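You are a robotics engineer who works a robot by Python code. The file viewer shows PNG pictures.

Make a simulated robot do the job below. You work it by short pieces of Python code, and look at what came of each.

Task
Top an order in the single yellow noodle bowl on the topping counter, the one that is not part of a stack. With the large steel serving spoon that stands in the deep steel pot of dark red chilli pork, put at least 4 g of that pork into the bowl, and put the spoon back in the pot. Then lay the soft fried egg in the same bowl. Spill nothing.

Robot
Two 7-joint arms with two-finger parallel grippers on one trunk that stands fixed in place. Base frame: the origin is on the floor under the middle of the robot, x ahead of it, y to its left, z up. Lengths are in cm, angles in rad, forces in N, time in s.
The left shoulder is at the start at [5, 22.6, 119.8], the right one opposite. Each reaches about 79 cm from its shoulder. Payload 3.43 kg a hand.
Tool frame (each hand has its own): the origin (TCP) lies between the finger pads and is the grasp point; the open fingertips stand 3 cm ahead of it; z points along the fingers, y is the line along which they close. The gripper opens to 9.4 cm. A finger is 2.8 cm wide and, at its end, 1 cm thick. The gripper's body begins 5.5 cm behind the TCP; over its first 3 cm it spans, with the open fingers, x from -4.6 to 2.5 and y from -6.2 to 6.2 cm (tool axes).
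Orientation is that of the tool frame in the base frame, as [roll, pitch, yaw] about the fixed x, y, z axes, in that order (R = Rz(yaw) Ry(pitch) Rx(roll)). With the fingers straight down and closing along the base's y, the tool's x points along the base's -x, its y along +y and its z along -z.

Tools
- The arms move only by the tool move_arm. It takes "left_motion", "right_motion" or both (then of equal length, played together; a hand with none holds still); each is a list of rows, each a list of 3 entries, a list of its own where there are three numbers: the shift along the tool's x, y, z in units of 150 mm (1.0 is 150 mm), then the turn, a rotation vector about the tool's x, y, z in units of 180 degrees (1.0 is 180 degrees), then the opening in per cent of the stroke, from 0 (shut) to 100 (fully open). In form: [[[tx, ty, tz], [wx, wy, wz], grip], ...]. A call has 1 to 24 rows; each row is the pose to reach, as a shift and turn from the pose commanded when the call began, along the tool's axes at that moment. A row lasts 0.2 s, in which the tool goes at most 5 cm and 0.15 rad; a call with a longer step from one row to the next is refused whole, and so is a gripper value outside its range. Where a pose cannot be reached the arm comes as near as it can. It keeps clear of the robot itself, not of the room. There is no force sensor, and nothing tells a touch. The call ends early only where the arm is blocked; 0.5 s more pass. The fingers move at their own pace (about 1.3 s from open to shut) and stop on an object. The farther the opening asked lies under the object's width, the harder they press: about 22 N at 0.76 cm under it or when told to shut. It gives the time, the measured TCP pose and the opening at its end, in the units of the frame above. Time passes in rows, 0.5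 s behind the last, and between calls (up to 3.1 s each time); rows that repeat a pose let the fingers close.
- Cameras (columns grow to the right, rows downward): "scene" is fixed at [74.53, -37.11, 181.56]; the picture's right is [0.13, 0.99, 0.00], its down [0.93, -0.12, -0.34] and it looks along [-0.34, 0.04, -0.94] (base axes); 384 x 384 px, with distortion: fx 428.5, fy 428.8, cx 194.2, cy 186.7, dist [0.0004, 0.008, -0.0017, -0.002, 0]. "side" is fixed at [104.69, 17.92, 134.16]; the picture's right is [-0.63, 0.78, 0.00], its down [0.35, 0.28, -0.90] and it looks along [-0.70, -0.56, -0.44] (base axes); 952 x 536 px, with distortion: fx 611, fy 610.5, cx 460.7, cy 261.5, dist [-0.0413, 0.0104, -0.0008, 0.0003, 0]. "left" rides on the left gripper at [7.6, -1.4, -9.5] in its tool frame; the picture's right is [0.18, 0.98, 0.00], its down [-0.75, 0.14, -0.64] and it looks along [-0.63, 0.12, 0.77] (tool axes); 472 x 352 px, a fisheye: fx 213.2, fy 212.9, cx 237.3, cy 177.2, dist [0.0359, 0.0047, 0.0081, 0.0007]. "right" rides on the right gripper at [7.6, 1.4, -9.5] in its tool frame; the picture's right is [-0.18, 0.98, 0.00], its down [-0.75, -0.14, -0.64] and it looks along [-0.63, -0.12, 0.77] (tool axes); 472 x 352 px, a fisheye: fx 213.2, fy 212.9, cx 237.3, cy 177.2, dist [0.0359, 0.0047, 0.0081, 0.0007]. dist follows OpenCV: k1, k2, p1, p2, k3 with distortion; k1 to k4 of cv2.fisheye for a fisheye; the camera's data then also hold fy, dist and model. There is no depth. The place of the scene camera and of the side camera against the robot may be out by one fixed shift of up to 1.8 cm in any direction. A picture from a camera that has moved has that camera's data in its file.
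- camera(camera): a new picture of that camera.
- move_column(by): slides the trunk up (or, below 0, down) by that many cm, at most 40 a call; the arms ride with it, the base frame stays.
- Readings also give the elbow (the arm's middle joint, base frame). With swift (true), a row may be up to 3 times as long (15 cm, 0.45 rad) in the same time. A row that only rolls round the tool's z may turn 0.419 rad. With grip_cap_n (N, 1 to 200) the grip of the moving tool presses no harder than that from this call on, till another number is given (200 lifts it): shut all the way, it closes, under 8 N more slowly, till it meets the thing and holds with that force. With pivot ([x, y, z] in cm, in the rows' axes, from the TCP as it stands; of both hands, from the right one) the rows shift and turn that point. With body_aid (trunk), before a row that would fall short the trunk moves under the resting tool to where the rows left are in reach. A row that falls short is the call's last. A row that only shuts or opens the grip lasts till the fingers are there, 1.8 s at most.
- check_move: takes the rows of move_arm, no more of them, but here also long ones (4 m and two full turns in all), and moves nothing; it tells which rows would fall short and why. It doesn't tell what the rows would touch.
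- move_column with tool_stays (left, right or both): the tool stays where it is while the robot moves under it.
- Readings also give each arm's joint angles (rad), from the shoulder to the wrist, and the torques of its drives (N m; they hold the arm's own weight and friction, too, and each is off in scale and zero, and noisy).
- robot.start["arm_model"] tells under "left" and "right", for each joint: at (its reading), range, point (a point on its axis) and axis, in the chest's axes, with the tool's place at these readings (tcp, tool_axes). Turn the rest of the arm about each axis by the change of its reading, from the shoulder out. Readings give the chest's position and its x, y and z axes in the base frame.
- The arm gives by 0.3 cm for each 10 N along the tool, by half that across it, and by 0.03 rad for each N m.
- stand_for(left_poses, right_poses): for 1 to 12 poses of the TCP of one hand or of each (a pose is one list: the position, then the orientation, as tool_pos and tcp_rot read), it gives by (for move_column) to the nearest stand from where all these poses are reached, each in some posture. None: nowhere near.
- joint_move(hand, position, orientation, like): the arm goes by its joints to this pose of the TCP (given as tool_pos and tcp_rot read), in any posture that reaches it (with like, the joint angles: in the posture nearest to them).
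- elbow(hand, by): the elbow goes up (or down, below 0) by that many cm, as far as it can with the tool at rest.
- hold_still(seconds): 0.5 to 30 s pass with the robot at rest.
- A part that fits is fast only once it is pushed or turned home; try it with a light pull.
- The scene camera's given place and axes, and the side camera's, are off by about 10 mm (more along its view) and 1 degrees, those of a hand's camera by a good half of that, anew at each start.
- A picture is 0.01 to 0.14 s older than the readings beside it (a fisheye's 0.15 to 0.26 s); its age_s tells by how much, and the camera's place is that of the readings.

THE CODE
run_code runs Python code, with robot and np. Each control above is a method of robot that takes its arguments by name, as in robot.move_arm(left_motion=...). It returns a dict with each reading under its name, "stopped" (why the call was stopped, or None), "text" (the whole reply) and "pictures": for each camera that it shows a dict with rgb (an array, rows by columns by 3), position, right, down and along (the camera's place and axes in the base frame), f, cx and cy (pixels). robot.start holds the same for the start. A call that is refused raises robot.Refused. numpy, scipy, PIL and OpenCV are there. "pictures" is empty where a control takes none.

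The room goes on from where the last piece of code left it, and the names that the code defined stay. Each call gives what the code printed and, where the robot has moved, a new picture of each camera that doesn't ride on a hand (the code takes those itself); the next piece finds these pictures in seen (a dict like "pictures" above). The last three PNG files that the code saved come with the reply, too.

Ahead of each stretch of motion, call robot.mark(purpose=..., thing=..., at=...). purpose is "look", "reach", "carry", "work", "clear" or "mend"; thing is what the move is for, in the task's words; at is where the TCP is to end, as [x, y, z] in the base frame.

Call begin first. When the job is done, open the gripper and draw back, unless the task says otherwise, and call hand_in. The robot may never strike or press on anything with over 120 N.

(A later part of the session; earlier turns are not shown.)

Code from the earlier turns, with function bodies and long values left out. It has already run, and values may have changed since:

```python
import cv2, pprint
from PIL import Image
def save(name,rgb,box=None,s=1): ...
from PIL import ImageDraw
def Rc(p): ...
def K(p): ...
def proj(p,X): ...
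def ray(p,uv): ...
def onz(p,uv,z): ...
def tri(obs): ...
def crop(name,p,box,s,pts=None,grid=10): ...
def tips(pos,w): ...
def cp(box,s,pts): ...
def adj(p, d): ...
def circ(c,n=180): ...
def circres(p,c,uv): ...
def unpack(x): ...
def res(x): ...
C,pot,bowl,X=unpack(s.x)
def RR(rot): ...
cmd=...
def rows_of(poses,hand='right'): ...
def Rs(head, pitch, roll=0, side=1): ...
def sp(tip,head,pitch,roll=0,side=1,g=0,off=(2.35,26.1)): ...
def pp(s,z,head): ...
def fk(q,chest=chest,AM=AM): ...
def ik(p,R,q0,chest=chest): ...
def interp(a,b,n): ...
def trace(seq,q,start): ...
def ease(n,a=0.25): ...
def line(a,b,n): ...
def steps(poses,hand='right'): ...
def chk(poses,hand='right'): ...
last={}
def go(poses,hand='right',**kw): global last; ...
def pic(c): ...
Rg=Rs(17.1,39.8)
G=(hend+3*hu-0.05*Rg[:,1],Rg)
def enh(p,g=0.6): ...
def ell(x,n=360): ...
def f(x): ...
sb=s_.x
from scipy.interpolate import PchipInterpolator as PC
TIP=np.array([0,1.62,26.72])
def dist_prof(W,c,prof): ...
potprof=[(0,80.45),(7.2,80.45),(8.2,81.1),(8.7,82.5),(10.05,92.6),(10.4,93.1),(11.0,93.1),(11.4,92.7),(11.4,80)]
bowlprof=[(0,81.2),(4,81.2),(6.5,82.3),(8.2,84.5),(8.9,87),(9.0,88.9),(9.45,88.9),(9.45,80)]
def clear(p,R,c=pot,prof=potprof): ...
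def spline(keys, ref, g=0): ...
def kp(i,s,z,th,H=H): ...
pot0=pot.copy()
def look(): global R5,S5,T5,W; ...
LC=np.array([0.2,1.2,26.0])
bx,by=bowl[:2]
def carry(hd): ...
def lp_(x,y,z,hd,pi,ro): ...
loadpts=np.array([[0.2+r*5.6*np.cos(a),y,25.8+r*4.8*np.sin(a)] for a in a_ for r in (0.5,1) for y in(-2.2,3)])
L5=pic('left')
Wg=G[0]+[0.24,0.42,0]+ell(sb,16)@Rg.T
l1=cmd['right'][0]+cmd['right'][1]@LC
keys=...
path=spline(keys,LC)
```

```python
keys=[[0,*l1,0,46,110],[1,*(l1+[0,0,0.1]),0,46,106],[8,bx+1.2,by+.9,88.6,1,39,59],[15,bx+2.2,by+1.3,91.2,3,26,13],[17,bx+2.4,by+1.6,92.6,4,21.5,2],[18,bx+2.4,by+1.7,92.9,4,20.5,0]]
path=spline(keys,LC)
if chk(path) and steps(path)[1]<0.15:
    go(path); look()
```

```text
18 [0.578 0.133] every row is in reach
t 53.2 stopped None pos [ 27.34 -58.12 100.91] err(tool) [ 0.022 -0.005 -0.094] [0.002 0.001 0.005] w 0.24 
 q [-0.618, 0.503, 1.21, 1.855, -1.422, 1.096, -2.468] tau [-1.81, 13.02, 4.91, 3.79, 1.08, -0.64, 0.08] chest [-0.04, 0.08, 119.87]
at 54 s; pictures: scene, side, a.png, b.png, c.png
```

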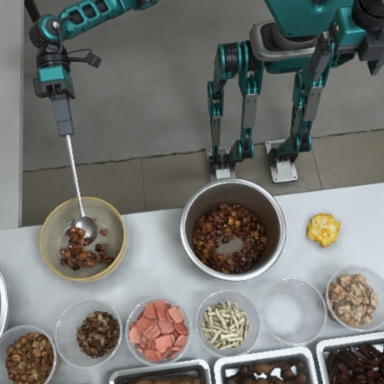

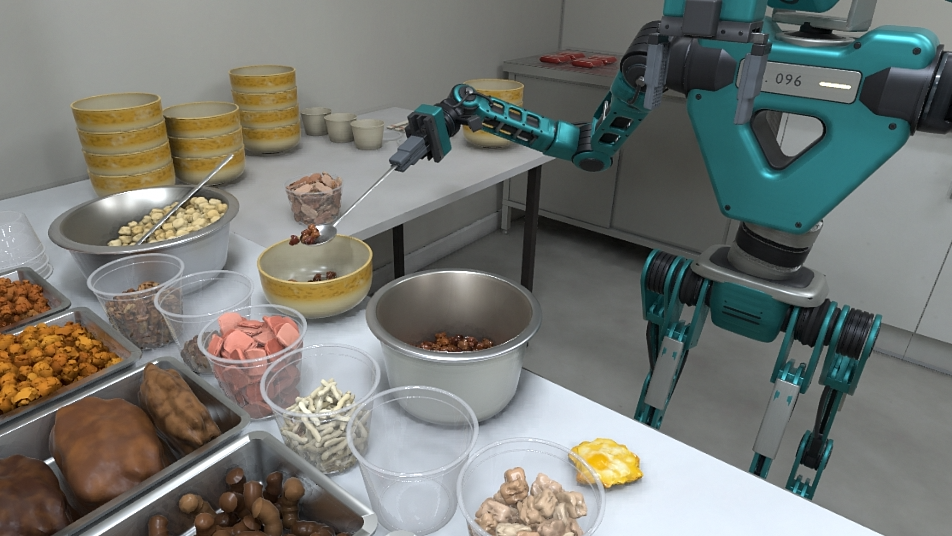

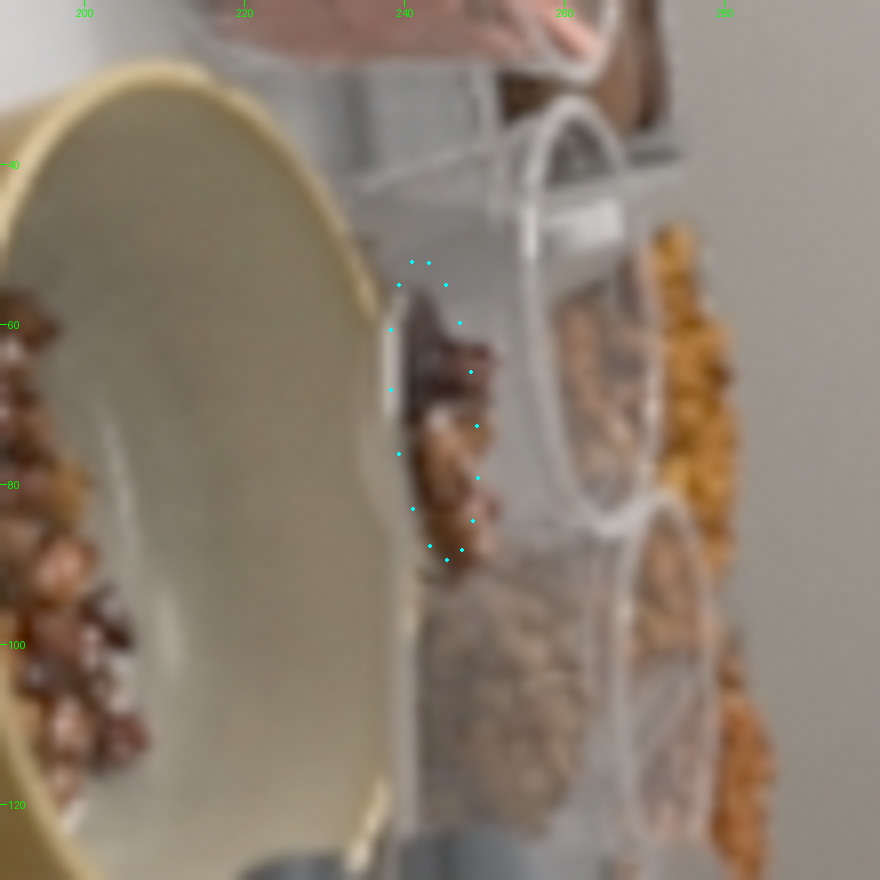

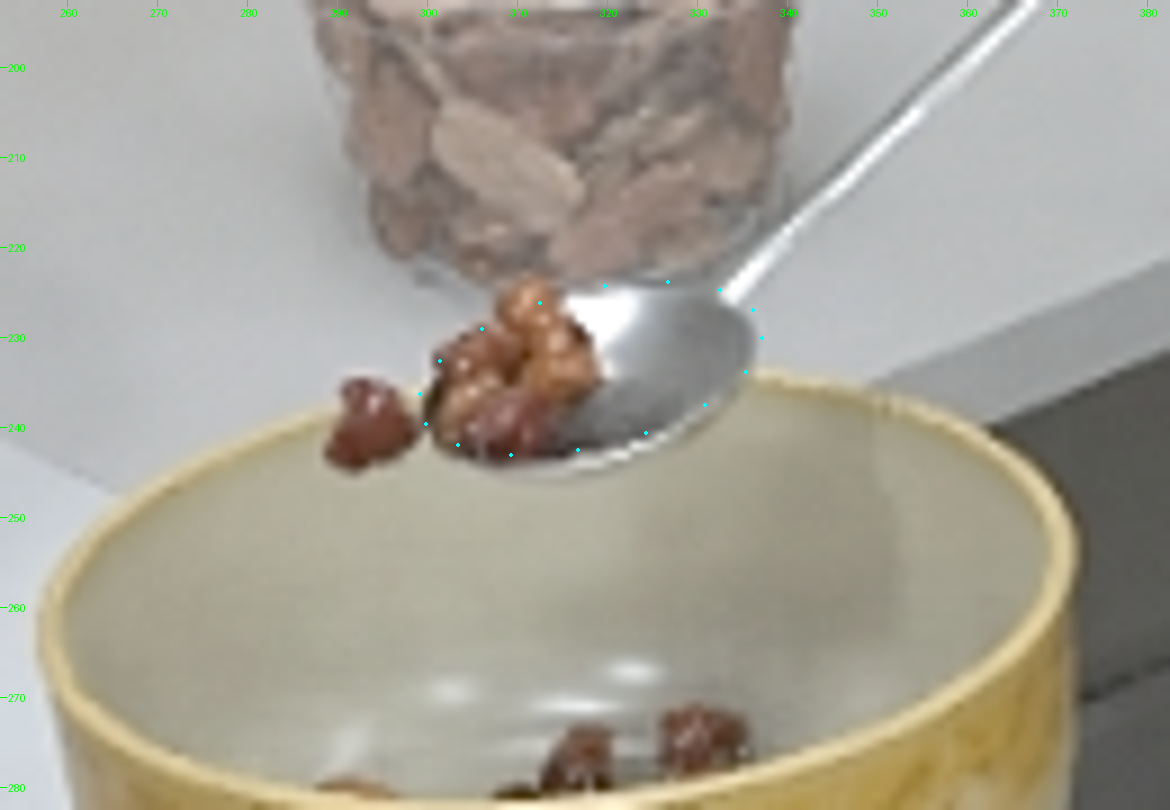

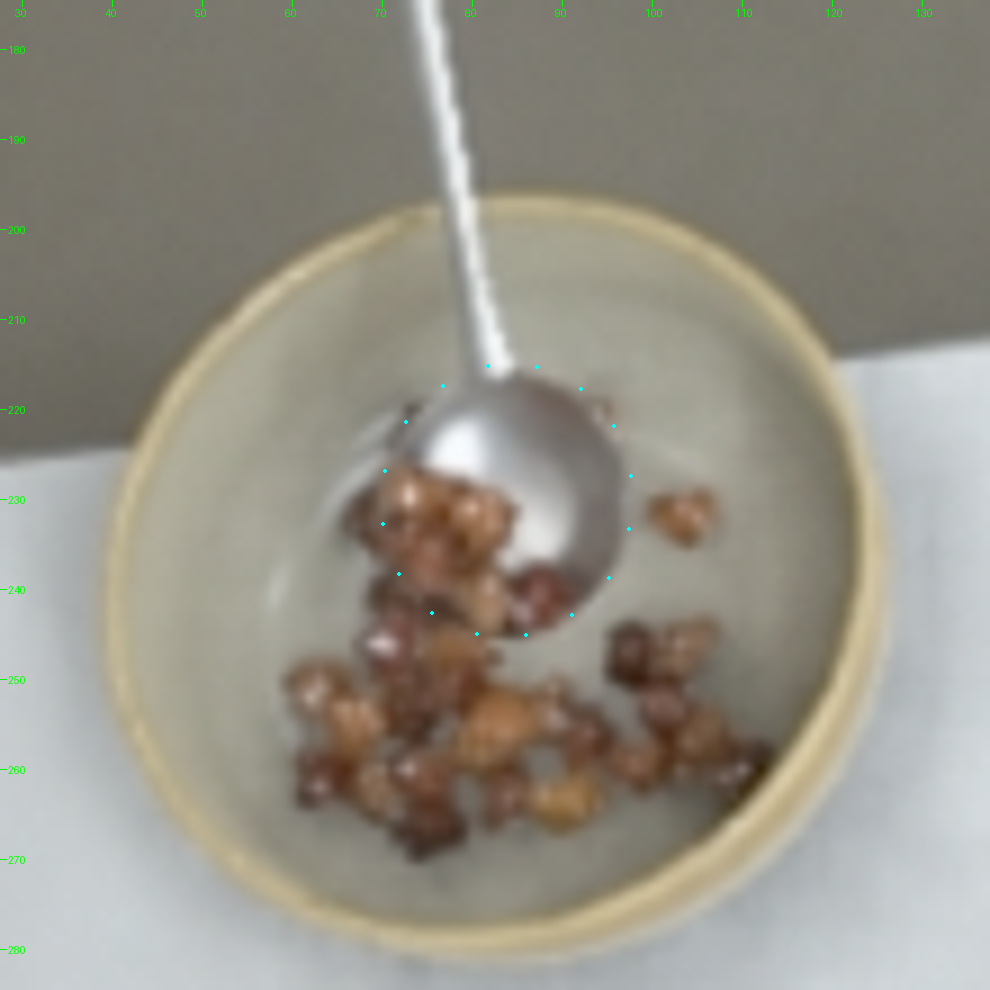

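```python
print('start pose by model',clear(G[0],G[1],pot0))
HB=24
for th in (43,44,45,46,47,48):
    R=Rs(HB,th); p=pp(5.0,81.05,HB)-R@TIP; print(th,clear(p,R),p,p-3*R[:,2])
```

```text
start pose by model (np.float64(-0.25), np.float64(0.09))
43 (np.float64(0.09), np.float64(-0.14)) [ 38.619 -31.616  98.088] [ 36.615 -32.509 100.134]
44 (np.float64(0.12), np.float64(0.15)) [ 38.894 -31.494  98.446] [ 36.922 -32.372 100.53 ]
45 (np.float64(0.14), np.float64(0.49)) [ 39.174 -31.369  98.798] [ 37.236 -32.232 100.92 ]
46 (np.float64(0.16), np.float64(0.83)) [ 39.46  -31.242  99.145] [ 37.556 -32.09  101.303]
47 (np.float64(0.17), np.float64(1.16)) [ 39.751 -31.112  99.487] [ 37.882 -31.944 101.681]
48 (np.float64(0.19), np.float64(1.5)) [ 40.048 -30.98   99.823] [ 38.214 -31.797 102.052]
at 54 s; pictures: none, as the robot has not moved
```

```python
t1=cmd['right'][0]+cmd['right'][1]@TIP
keys=[[0,*t1,4,20.5,0],[1,*(t1+[0,0.3,0.5]),4.3,20,0],[4,53.6,-50.5,96.2,8,17,0],[8,55.2,-39,98.0,16,16,0],[12,56.6,-28,97.3,22,18,0],[15,*pp(4.6,93.2,HB),HB,24,0],[19,*pp(4.5,86,HB),HB,36.5,0],[22,*pp(4.8,82.4,HB),HB,42.6,0],[24,*pp(5.0,81.5,HB),HB,43.7,0]]
path=spline(keys,TIP)
print([tuple(map(float,clear(p,R))) for p,R,g in path]); print([tuple(map(float,clear(p,R,bowl,bowlprof))) for p,R,g in path[:8]])
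if chk(path) and steps(path)[1]<0.15:
    robot.mark(purpose='carry',thing='large steel serving spoon back to the pot',at=list(map(float,path[-1][0])))
    go(path); look()
    crop('b.png',S5,(350,150,550,400),4)
```

```text
[(16.88, 20.07), (15.85, 19.08), (14.0, 17.3), (12.0, 15.33), (9.88, 13.25), (7.65, 10.93), (5.68, 8.68), (4.2, 6.74), (3.46, 5.22), (3.46, 4.77), (4.18, 5.02), (5.32, 5.67), (6.25, 5.69), (6.12, 5.12), (5.44, 4.31), (5.23, 3.44), (5.01, 2.57), (4.79, 1.83), (4.59, 1.27), (3.52, 0.9), (2.3, 0.68), (1.43, 0.53), (0.88, 0.44), (0.56, 0.38)]
[(6.37, 6.59), (6.17, 7.11), (5.97, 7.38), (6.09, 7.53), (6.53, 7.98), (7.44, 8.67), (8.81, 9.93), (10.48, 11.5)]
24 [2.387 0.059] every row is in reach
t 58.7 stopped None pos [ 38.67 -31.53  98.98] err(tool) [ 0.058  0.049 -0.225] [-0.014 -0.002 -0.001] w 0.26 
 q [-0.332, 0.838, 0.393, 2.349, -2.093, 1.185, -1.604] tau [2.94, 9.59, 4.05, 2.75, 0.18, -0.04, -0.04] chest [-0.07, 0.1, 119.79]
at 60 s; pictures: scene, side, a.png, c.png, b.png
```

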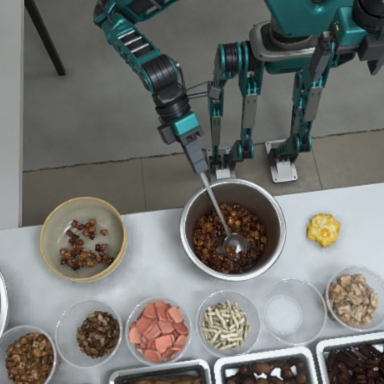

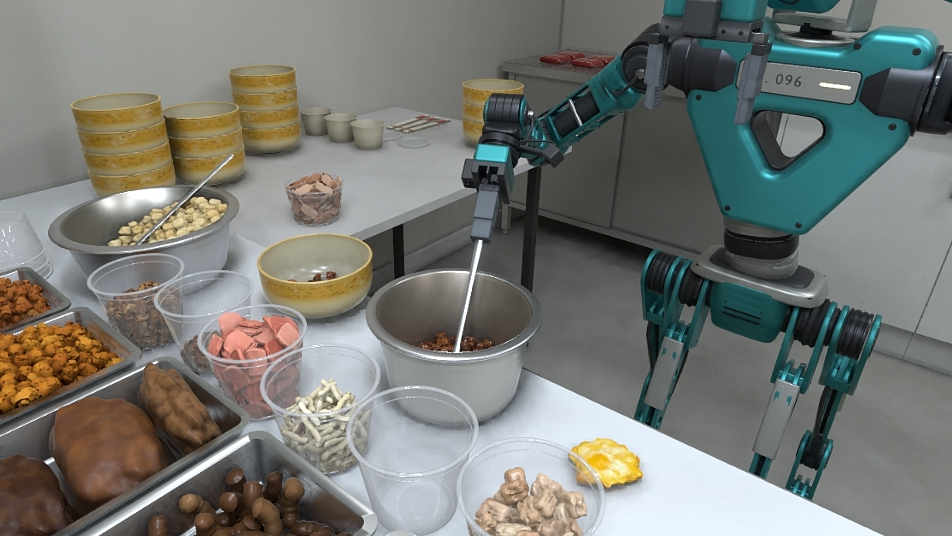

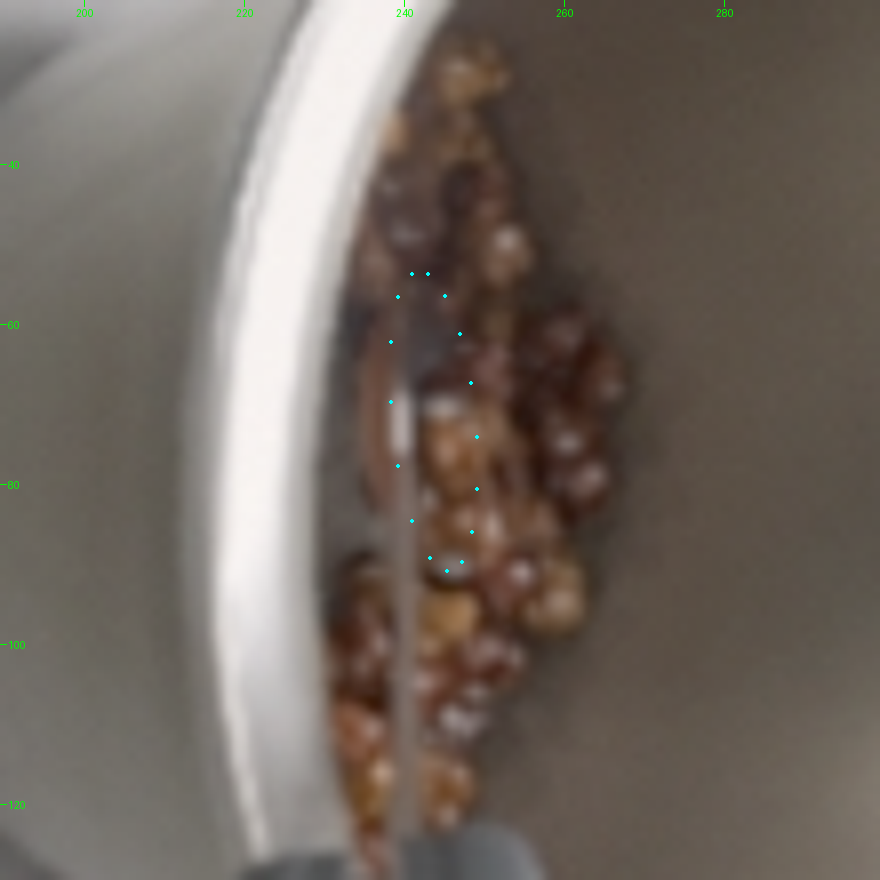

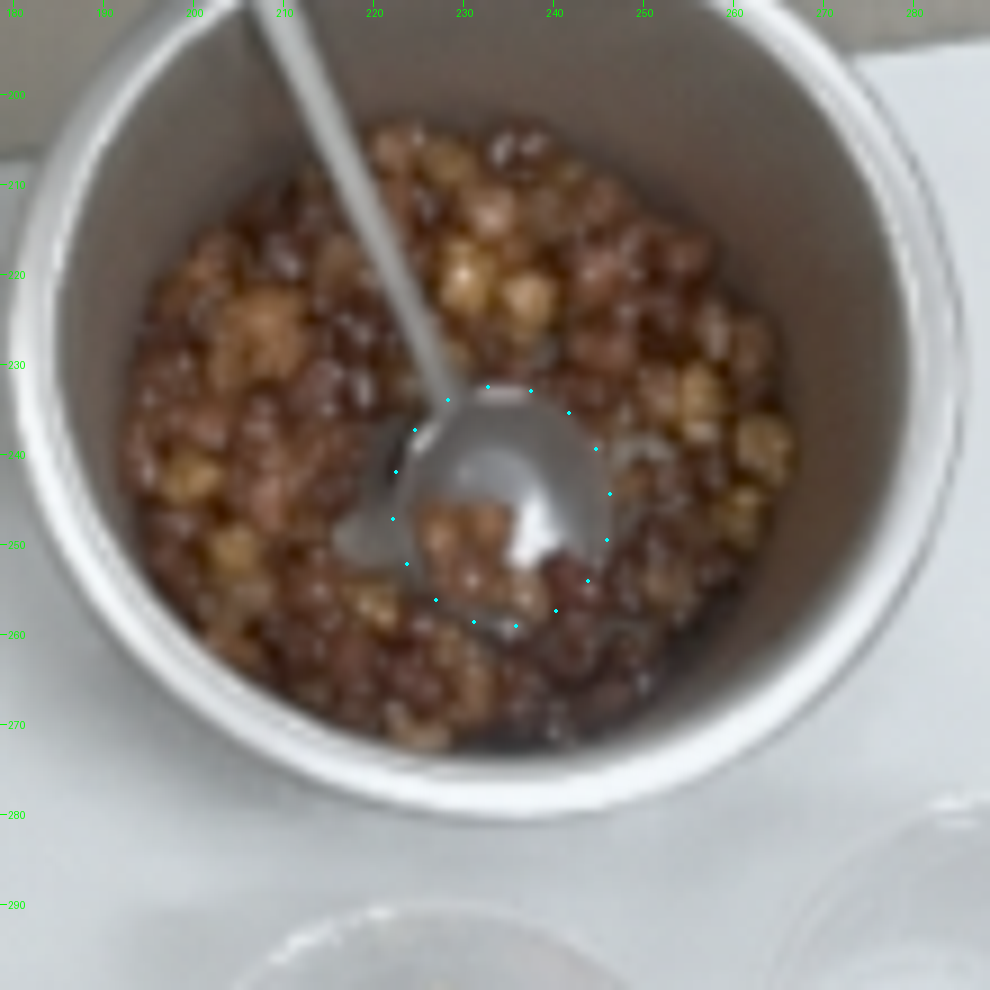

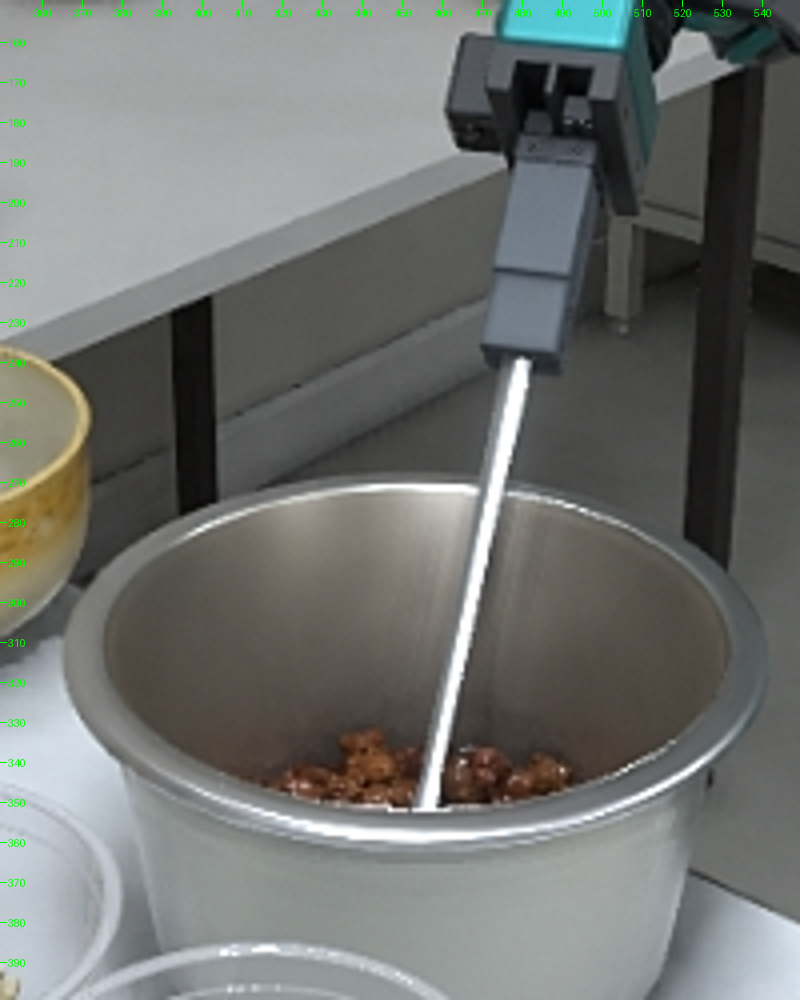

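```python
def eggmask(p,c,rad):
    rgb=cv2.resize(p['rgb'],None,fx=4,fy=4,interpolation=cv2.INTER_CUBIC).astype(float)
    y=(rgb[...,0]+rgb[...,1])/2-rgb[...,2]
    uv=proj(p,c)[0]*4+1.5; m=(y>38).astype(np.uint8); yy,xx=np.mgrid[:m.shape[0],:m.shape[1]]; m[(xx-uv[0])**2+(yy-uv[1])**2>(rad*4)**2]=0
    cs,_=cv2.findContours(m,cv2.RETR_EXTERNAL,cv2.CHAIN_APPROX_NONE); c=max(cs,key=cv2.contourArea)[:,0]
    return (c-1.5)/4
import matplotlib; matplotlib.use('Agg'); import matplotlib.pyplot as plt
plt.figure(figsize=(9,9)); EO={}
for n,p,rad in (('scene',T5,25),('side',S5,50),('left',L5,25)):
    o=onz(p,eggmask(p,[53.5,-2,81.3],rad),81.2); EO[n]=o; plt.plot(-o[:,1],o[:,0],label=n)
plt.legend(); plt.axis('equal'); plt.grid(); plt.xlabel('-y'); plt.ylabel('x'); plt.savefig('a.png')
o=EO['scene'][:,:2]; print(cv2.moments(o.astype(np.float32))['m10']/cv2.moments(o.astype(np.float32))['m00'],cv2.moments(o.astype(np.float32))['m01']/cv2.moments(o.astype(np.float32))['m00'])
for a in range(0,180,15):
    d=np.array([np.cos(np.radians(a)),np.sin(np.radians(a))]); e=np.array([-d[1],d[0]]); c=o.mean(0); m=np.abs((o-c)@e)<1.5
    print(a,round(np.ptp(o@d),2),round(np.ptp(o[m]@d),2))
for n,sc,sd in (('meat cup',[(1075,795),(978,880),(1060,992)],[(850,700),(733,780),(968,790)]),):
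    for z in (89,90,91,92):
        print(z,onz(C['scene'],np.array(sc)/3-.33,z)[:,:2].round(1).tolist(),onz(C['side'],np.array(sd)/1.6,z)[:,:2].round(1).tolist())
```

```text
Traceback (most recent call last):
  File "code32", line 8, in <module>
    import matplotlib; matplotlib.use('Agg'); import matplotlib.pyplot as plt
    ^^^^^^^^^^^^^^^^^
ModuleNotFoundError: No module named 'matplotlib'
at 60 s; pictures: none, as the robot has not moved
```

```python
def topview(p,cx,cy,z,half=7,s=50):
    g=np.arange(-half*s,half*s)/s; Y,Xx=np.meshgrid(cy+g,cx+g)
    uv=proj(p,np.c_[Xx.ravel(),Y.ravel(),np.full(Xx.size,z)]).astype(np.float32).reshape(Xx.shape+(2,))
    im=Image.fromarray(cv2.remap(p['rgb'],uv[...,0],uv[...,1],cv2.INTER_CUBIC)); d=ImageDraw.Draw(im)
    for k in range(-half+1,half):
        t=(k+half)*s; d.line([t,0,t,8],fill=(255,0,0)); d.text((t-8,10),'%g'%(cy+k),fill=(255,0,0)); d.line([0,t,8,t],fill=(255,0,0)); d.text((10,t-5),'%g'%(cx+k),fill=(255,0,0))
    return im
ims=[topview(p,53,-2,81.2,6,40) for p in (T5,S5,L5)]
im=Image.new('RGB',(1440,480)); [im.paste(k,(480*i,0)) for i,k in enumerate(ims)]; im.save('a.png')
EO={n:onz(p,eggmask(p,[53.5,-2,81.3],rad),81.2) for n,p,rad in (('scene',T5,25),('left',L5,25))}
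for n in EO:
    o=EO[n][:,:2]; M=cv2.moments(o.astype(np.float32)); c=np.array([M['m10'],M['m01']])/M['m00']; print(n,c)
    for a in range(0,180,15):
        d=np.array([np.cos(np.radians(a)),np.sin(np.radians(a))]); e=np.array([-d[1],d[0]]); m=np.abs((o-c)@e)<1.5
        print('  ',a,round(np.ptp(o@d),2),round(np.ptp(o[m]@d),2))
sc,sd=[(1075,795),(978,880),(1060,992)],[(850,700),(733,780),(968,790)]
for z in (89,90,91,92):
    print(z,onz(C['scene'],np.array(sc)/3-.33,z)[:,:2].round(1).tolist(),onz(C['side'],np.array(sd)/1.6,z)[:,:2].round(1).tolist())
```

```text
scene [53.188 -1.972]
   0 8.54 8.54
   15 8.12 8.12
   30 7.81 7.81
   45 7.7 7.7
   60 7.81 7.81
   75 8.2 8.14
   90 8.82 8.82
   105 9.02 9.02
   120 8.72 8.72
   135 8.39 8.37
   150 8.66 8.66
   165 8.67 8.67
left [52.892 -1.777]
   0 8.93 8.93
   15 8.46 8.46
   30 8.1 8.1
   45 7.94 7.94
   60 7.98 7.98
   75 8.28 8.25
   90 8.74 8.74
   105 8.93 8.93
   120 8.73 8.71
   135 8.76 8.76
   150 9.17 9.17
   165 9.1 9.1
89 [[63.8, 0.9], [68.7, -7.5], [76.8, -3.7]] [[62.4, -6.5], [72.6, -8.1], [64.2, 3.0]]
90 [[63.9, 0.5], [68.8, -7.8], [76.8, -4.0]] [[63.3, -6.0], [73.3, -7.5], [65.1, 3.4]]
91 [[64.0, 0.1], [68.9, -8.1], [76.8, -4.4]] [[64.3, -5.5], [74.0, -7.0], [66.0, 3.7]]
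92 [[64.2, -0.3], [68.9, -8.4], [76.7, -4.8]] [[65.2, -4.9], [74.7, -6.4], [66.9, 4.0]]
at 60 s; pictures: a.png
```

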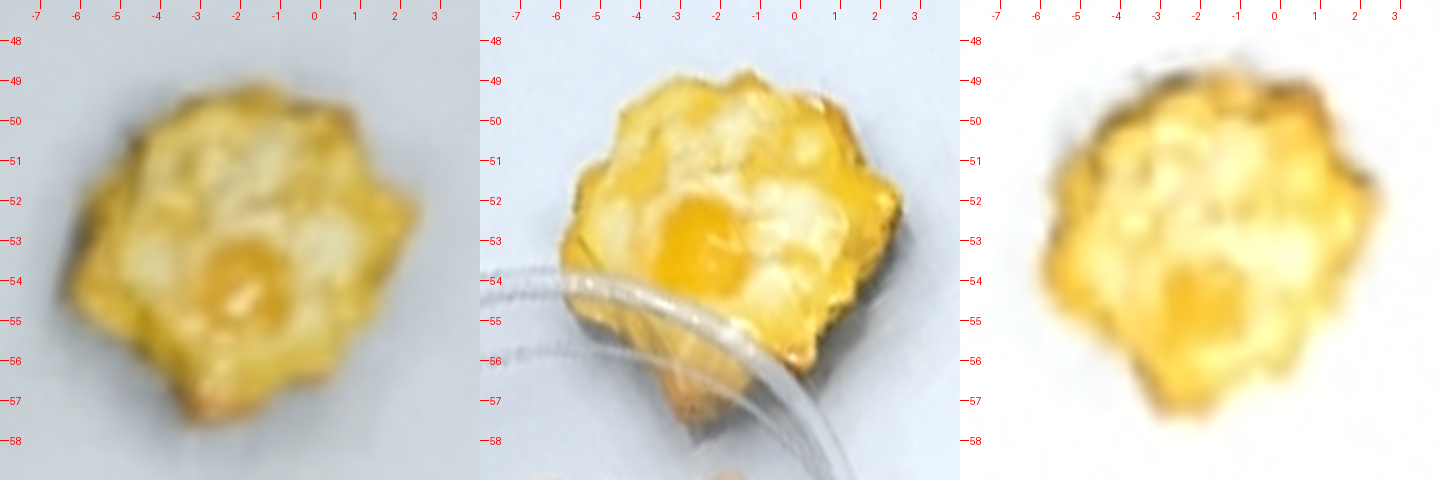

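```python
EG=np.array([53.1,-1.9])
p_,R_=cmd['right']; zt=R_[:,2]
rel=[(p_,R_,28)]+line((p_,R_,28),(p_-7.2*zt,R_,32),6)
pw=rel[-1][0]
def splg(keys):
    k=np.array(keys,float); f=PC(k[:,0],k[:,1:]); out=[]
    for i in range(int(k[0,0])+1,int(k[-1,0])+1):
        v=f(i); out.append((v[:3],Rs(v[3],v[4],v[5]),float(np.clip(v[6],0,100))))
    return out
trav=splg([[0,*pw,24,43.7,0,32],[3,pw[0]+1.0,pw[1]+1.0,107.5,26,52,0,38],[7,42,-26,108.5,33,68,0,60],[12,51,-11,102,42,85,0,92],[16,53,-2.6,92.5,45,90,0,100],[18,*EG,89.5,45,90,0,100]])
chk(rel)
t=robot.check_move(right_motion=rows_of(rel[-1:]+trav))['text']; print(t)
for hb,pb in ((45,90),(0,90),(-30,82),(-40,78)):
    s2=rel[-1:]+trav[2::3]+[(np.r_[EG,83.5],Rs(45,90),80),(np.r_[EG,100],Rs(45,90),80),(np.array([52,-30,101]),Rs((45+hb)/2,90),80),(np.array([bx,by,96]),Rs(hb,pb),80),(np.array([bx,by,85]),Rs(hb,pb),80)]
    print(hb,pb,robot.check_move(right_motion=rows_of(s2))['text'])
```

```text
7 [1.488 0.   ] every row is in reach
right hand would fall short: row 13, 14, 15, 16, 17, 18, 19 (row 13: joint 1, 2 at its end (1 is at the shoulder); short by 3.7 cm and 0.052 rad; another posture of the arm reaches the last pose; with body_aid the robot looks for a place from which the rows are in reach)
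45 90 right hand would fall short: row 5, 6, 7, 8, 9, 10, 11, 12 (row 5: joint 1, 2 at its end (1 is at the shoulder); short by 3.4 cm and 0.052 rad; another posture of the arm reaches the last pose; with body_aid the robot looks for a place from which the rows are in reach)
0 90 right hand would fall short: row 5, 6, 7, 8, 9, 10, 11, 12 (row 5: joint 1, 2 at its end (1 is at the shoulder); short by 3.4 cm and 0.052 rad; another posture of the arm reaches the last pose; with body_aid the robot looks for a place from which the rows are in reach)
-30 82 right hand would fall short: row 5, 6, 7, 8, 9, 10, 12 (row 5: joint 1, 2 at its end (1 is at the shoulder); short by 3.4 cm and 0.052 rad; another posture of the arm reaches the last pose; with body_aid the robot looks for a place from which the rows are in reach)
-40 78 right hand would fall short: row 5, 6, 7, 8, 9, 10, 12 (row 5: joint 1, 2 at its end (1 is at the shoulder); short by 3.4 cm and 0.052 rad; another posture of the arm reaches the last pose; with body_aid the robot looks for a place from which the rows are in reach)
at 64 s; pictures: scene, side
```

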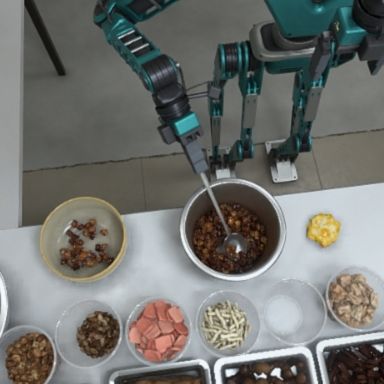

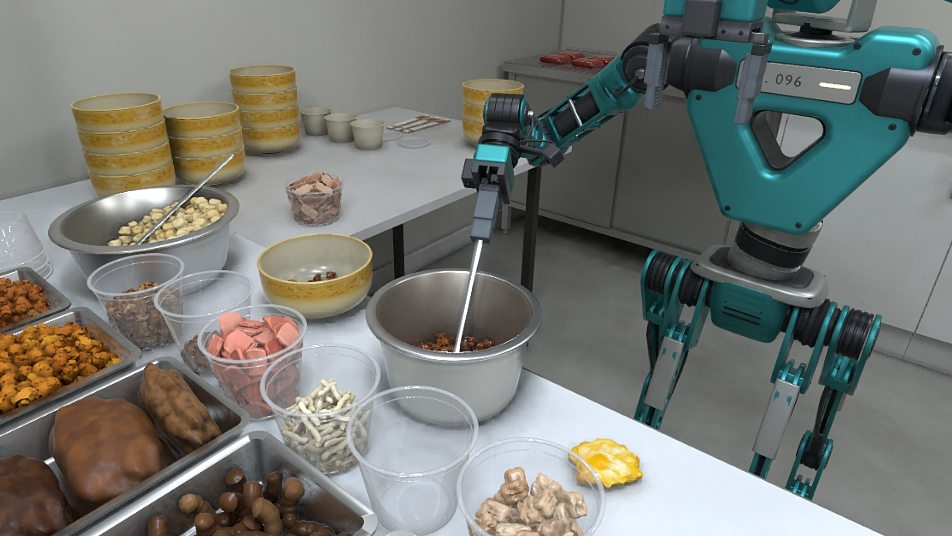

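```python
def boxpts(x,y,z,st=0.7):
    g=[np.linspace(a,b,max(2,int((b-a)/st)+1)) for a,b in (x,y,z)]; return np.array(np.meshgrid(*g)).reshape(3,-1).T
def grip_pts(g):
    w=g*0.094/2
    return np.r_[boxpts((-1.4,1.4),(w,w+1),(0,3)),boxpts((-1.4,1.4),(-w-1,-w),(0,3)),boxpts((-1.4,1.4),(w,w+1.7),(-5.5,0)),boxpts((-1.4,1.4),(-w-1.7,-w),(-5.5,0)),
       boxpts((-4.6,2.5),(-6.2,6.2),(-8.5,-5.5),1.2),boxpts((-3.5,3.5),(-5,5),(-20,-8.5),1.5),boxpts((5.5,10),(-.6,3.4),(-12,-8),1.2)]
spoonline=np.array([p_+t*zt for t in np.arange(-3,12,0.4)])
from scipy.spatial import cKDTree
def gclear(p,R,g):
    Wg=p+grip_pts(g)@R.T
    return round(float(cKDTree(Wg).query(spoonline)[0].min())-0.5,1),round(float(dist_prof(Wg,pot,potprof)),1)
cands={
 'A':[[0,*pw,24,43.7,0,32],[3,34.6,-29.5,105.5,32,46,0,36],[7,41,-20.5,104,42,52,0,55],[12,49.5,-9.5,100,45,68,0,90],[16,52.8,-3.0,93,45,85,0,100],[19,*EG,89.5,45,90,0,100]],
 'B':[[0,*pw,24,43.7,0,32],[3,35.6,-31,107,32,44,0,36],[7,43,-21.5,106,42,48,0,55],[12,50.5,-9.5,100,45,62,0,90],[16,52.8,-3.0,93,45,80,0,100],[19,*EG,89.5,45,90,0,100]],
 'C':[[0,*pw,24,43.7,0,32],[3,35.6,-31,107.5,36,42,0,36],[7,45,-21.5,106,52,42,0,55],[12,51.5,-8,100,55,55,0,90],[16,53,-2.5,93,48,78,0,100],[19,*EG,89.5,45,90,0,100]],
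}
for n,k in cands.items():
    tr=splg(k); print(n,[gclear(*a) for a in tr]); print(robot.check_move(right_motion=rows_of(rel[-1:]+tr))['text'])
```

```text
A [(1.0, 11.5), (1.1, 11.4), (1.8, 11.1), (3.2, 10.1), (4.2, 8.7), (3.6, 7.4), (4.3, 6.4), (6.3, 5.6), (8.5, 4.8), (10.6, 4.0), (12.6, 3.3), (14.3, 3.0), (15.7, 3.3), (17.0, 4.3), (18.0, 5.0), (18.7, 5.7), (19.0, 5.5), (19.3, 5.2), (19.3, 4.9)]
every row is in reach
B [(1.5, 12.1), (1.6, 12.3), (1.7, 11.9), (2.5, 10.9), (3.9, 9.7), (4.8, 8.8), (5.8, 8.3), (7.5, 7.4), (9.3, 6.2), (11.0, 4.7), (12.5, 3.3), (13.9, 2.7), (15.1, 3.2), (16.3, 4.1), (17.4, 5.0), (18.1, 5.3), (18.6, 5.1), (19.0, 5.0), (19.3, 4.9)]
every row is in reach
C [(1.6, 12.2), (1.9, 12.5), (2.2, 12.2), (3.2, 11.0), (4.4, 9.7), (4.6, 9.0), (6.2, 8.2), (8.0, 7.2), (10.0, 5.9), (12.0, 4.4), (13.6, 3.4), (14.8, 3.6), (15.8, 3.9), (16.9, 4.4), (17.9, 5.3), (18.5, 5.2), (18.8, 5.1), (19.1, 5.0), (19.3, 4.9)]
every row is in reach
at 68 s; pictures: scene, side
```

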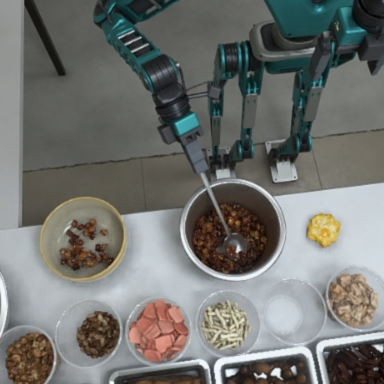

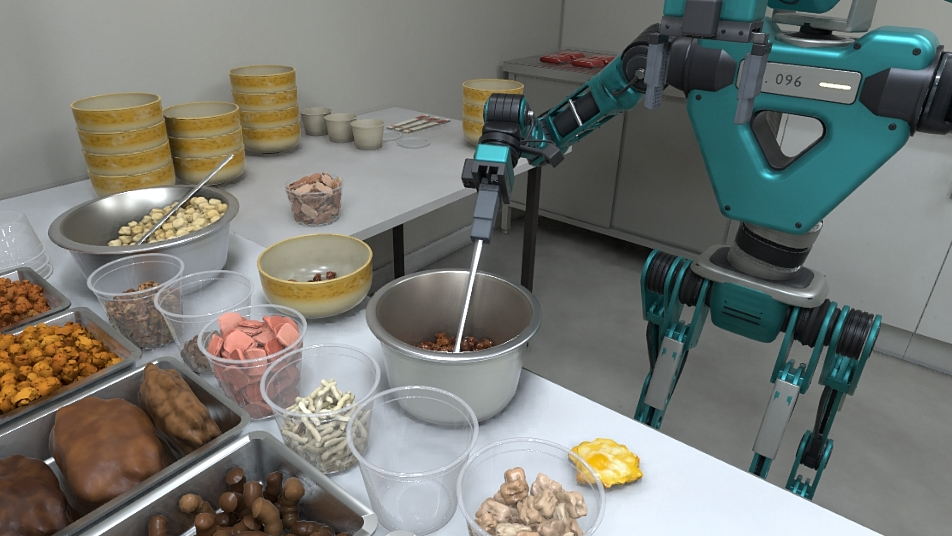

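```python
robot.mark(purpose='clear',thing='large steel serving spoon',at=list(map(float,pw)))
go(rel)
R6=pic('right'); S6=pic('side'); T6=pic('scene')
L=np.array([p_+t*zt for t in (-3,0,3,9,15,20.5)])
crop('a.png',R6,(160,0,320,200),5,proj(R6,L),grid=20)
crop('b.png',S6,(350,150,550,400),4,proj(S6,L))
crop('c.png',enh(T6,.8),(160,120,300,290),6,proj(T6,L))
```

```text
t 71.1 stopped None pos [ 33.87 -33.68 103.74] err(tool) [ 0.046 -0.143 -0.116] [-0.005 -0.001 -0.   ] w 2.98 
 q [-0.469, 0.803, 0.759, 2.466, -1.866, 1.349, -1.653] tau [2.38, 9.36, 4.57, 2.4, 0.12, -0.64, 0.02] chest [-0.05, 0.09, 119.78]
at 71 s; pictures: scene, side, a.png, b.png, c.png
```

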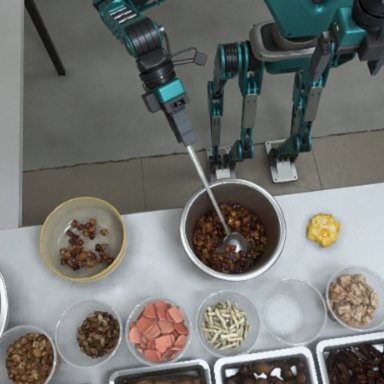

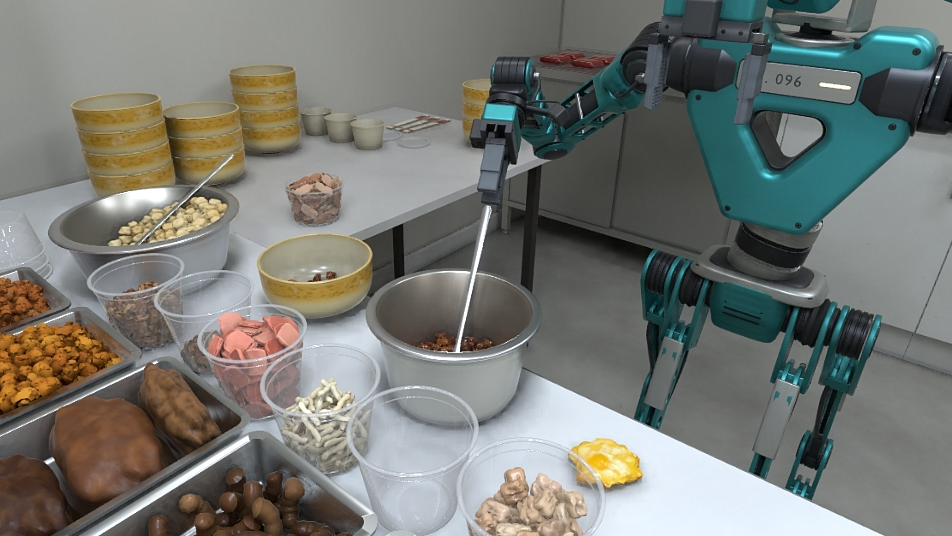

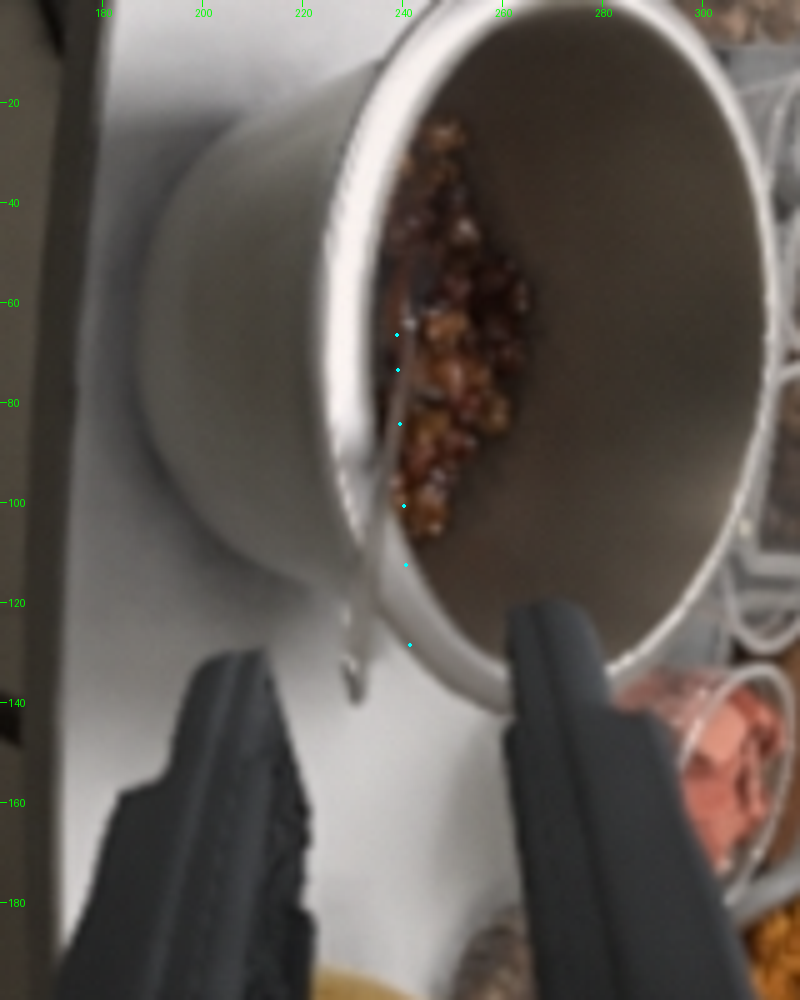

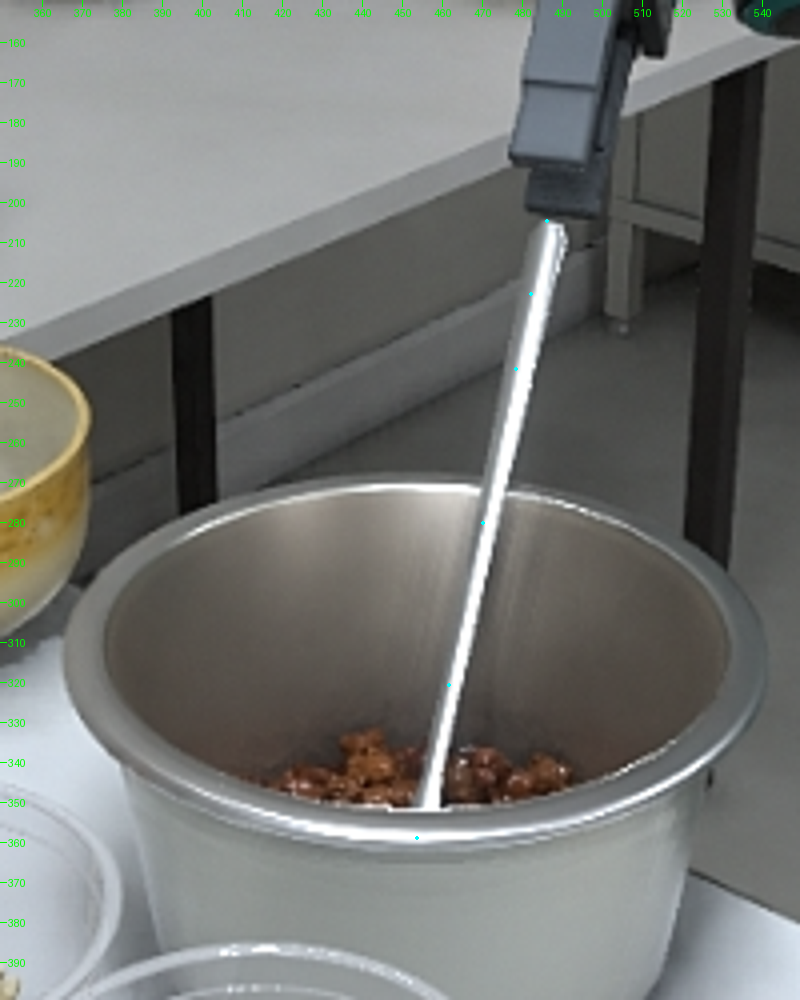

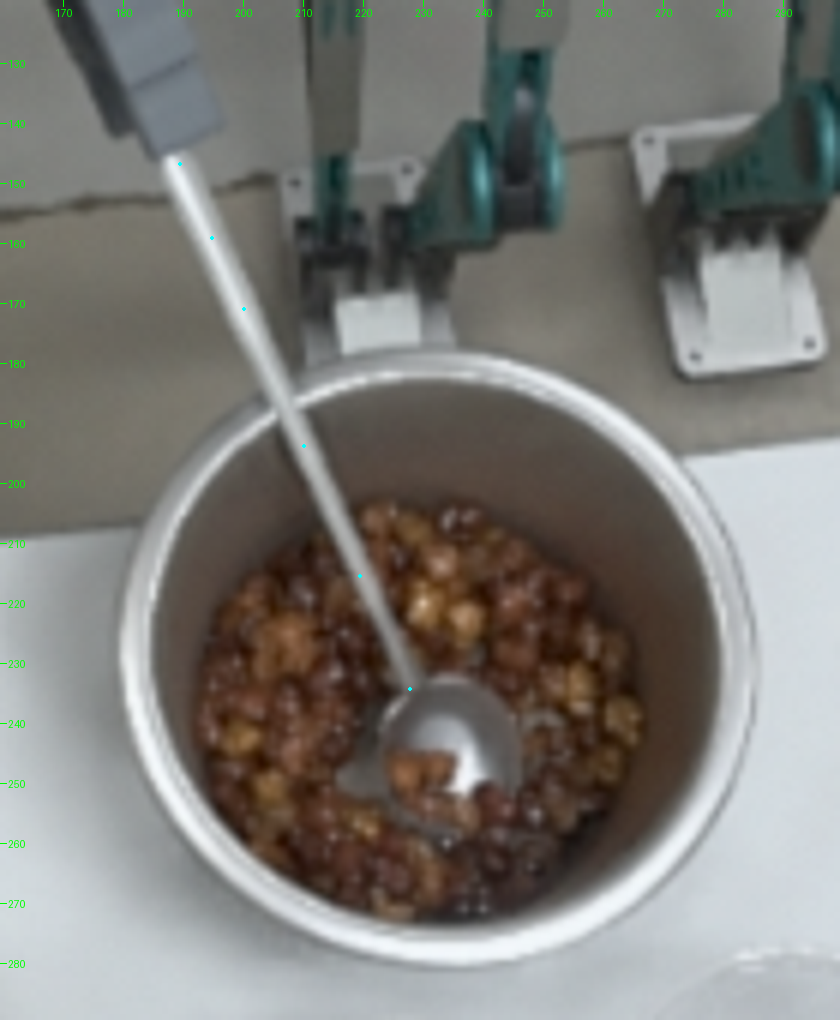

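```python
he,_=tri([(R6,cp((160,0),5,(353,685))[0]),(S6,cp((350,150),4,(552,224))[0]),(T6,cp((160,120),6,(170,157))[0])]); print(he,_)
nk=p_+20.5*zt; spoonline=np.array([he+(nk-he)*t for t in np.linspace(0,1,60)])
kB=[[0,*pw,24,43.7,0,32],[3,35.0,-31.2,107.2,33,44,0,35],[7,43,-21.5,106.5,43,48,0,55],[12,50.5,-9.0,100.5,45,63,0,90],[16,52.8,-2.8,93.5,45,81,0,100],[19,*EG,89.7,45,89.5,0,100],[20,*EG,89.3,45,90,0,100]]
tr=splg(kB); print([gclear(*a) for a in tr]); chk(tr)
for hb,pb in ((45,90),(0,90),(-30,82),(-40,75)):
    s2=tr[2::2]+[(np.r_[EG,83.5],Rs(45,90),80),(np.r_[EG,100],Rs(45,90),80),(np.array([52,-30,100]),Rs((45+hb)/2,90),80),(np.array([bx,by,96]),Rs(hb,pb),80),(np.array([bx,by,85.5]),Rs(hb,pb),80)]
    print(hb,pb,len(s2),robot.check_move(right_motion=rows_of(s2))['text'])
```

```text
[ 36.167 -32.82  100.427] [array([ 0.2, -3.3]), array([-0.9,  0. ]), array([-0.7, -0.5])]
[(1.4, 12.2), (2.0, 12.6), (2.4, 12.4), (3.2, 11.4), (4.6, 10.1), (5.7, 9.2), (7.0, 8.8), (8.8, 8.0), (10.6, 6.8), (12.2, 5.3), (13.8, 3.9), (15.0, 3.4), (16.2, 3.7), (17.3, 4.7), (18.2, 5.3), (18.4, 5.9), (18.4, 5.5), (18.4, 5.2), (18.3, 5.0), (18.3, 4.8)]
20 [3.751 0.085] every row is in reach
45 90 14 every row is in reach
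0 90 14 every row is in reach
-30 82 14 every row is in reach
-40 75 14 every row is in reach
at 71 s; pictures: scene, side
```

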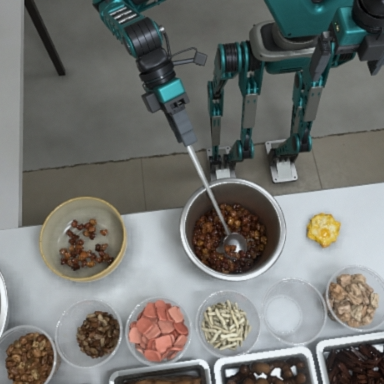

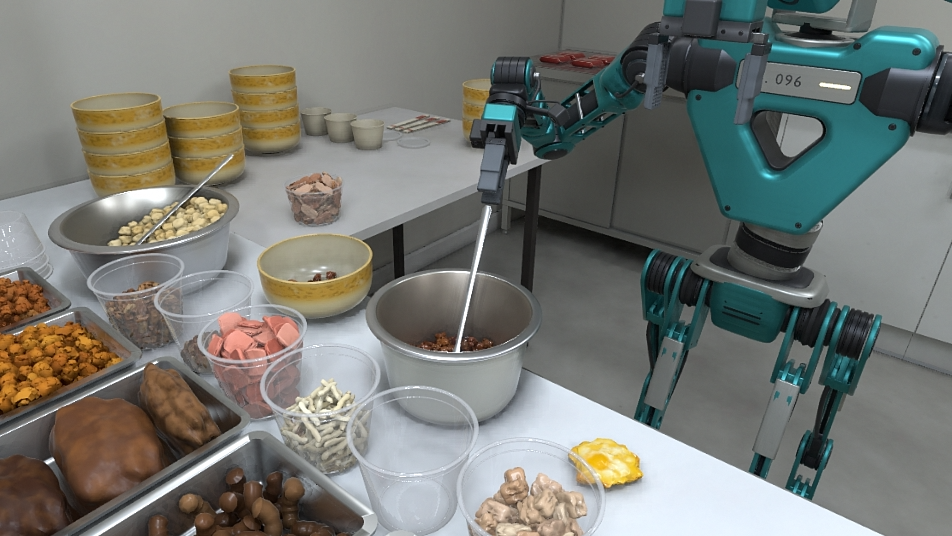

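```python
robot.mark(purpose='reach',thing='soft fried egg',at=[53.1,-1.9,83.5])
go(tr)
R7=pic('right'); S7=pic('side'); T7=pic('scene'); L7=pic('left')
pm=np.array(last['right_tool_pos']);Rm=RR(last['right_tcp_rot']); print(last['right_elbow'])
tipc=np.array([[x,y,3] for x in(-1.4,1.4) for y in(-4.7,4.7)])
F=np.r_[pm+tipc@Rm.T,pm+(tipc+[0,0,pm[2]-3-81.2])@Rm.T]
crop('a.png',R7,(110,10,370,200),5,proj(R7,F),grid=20)
crop('b.png',S7,(520,330,700,510),6,proj(S7,F))
ims=[topview(p,53,-2,81.2,6,40) for p in (R7,S7,T7)]
im=Image.new('RGB',(1440,480)); [im.paste(k,(480*i,0)) for i,k in enumerate(ims)]; im.save('c.png')
```

```text
t 75.7 stopped None pos [53.13 -1.89 89.33] err(tool) [-0.014  0.028 -0.03 ] [-0.001  0.003 -0.002] w 9.37 
 q [1.096, 0.07, -1.112, 1.061, -2.185, 1.665, -1.508] tau [20.92, -2.44, 4.4, 3.33, 0.04, -0.04, -0.04] chest [-0.05, 0.09, 119.79]
[32.42, -23.02, 106.21]
at 76 s; pictures: scene, side, a.png, b.png, c.png
```

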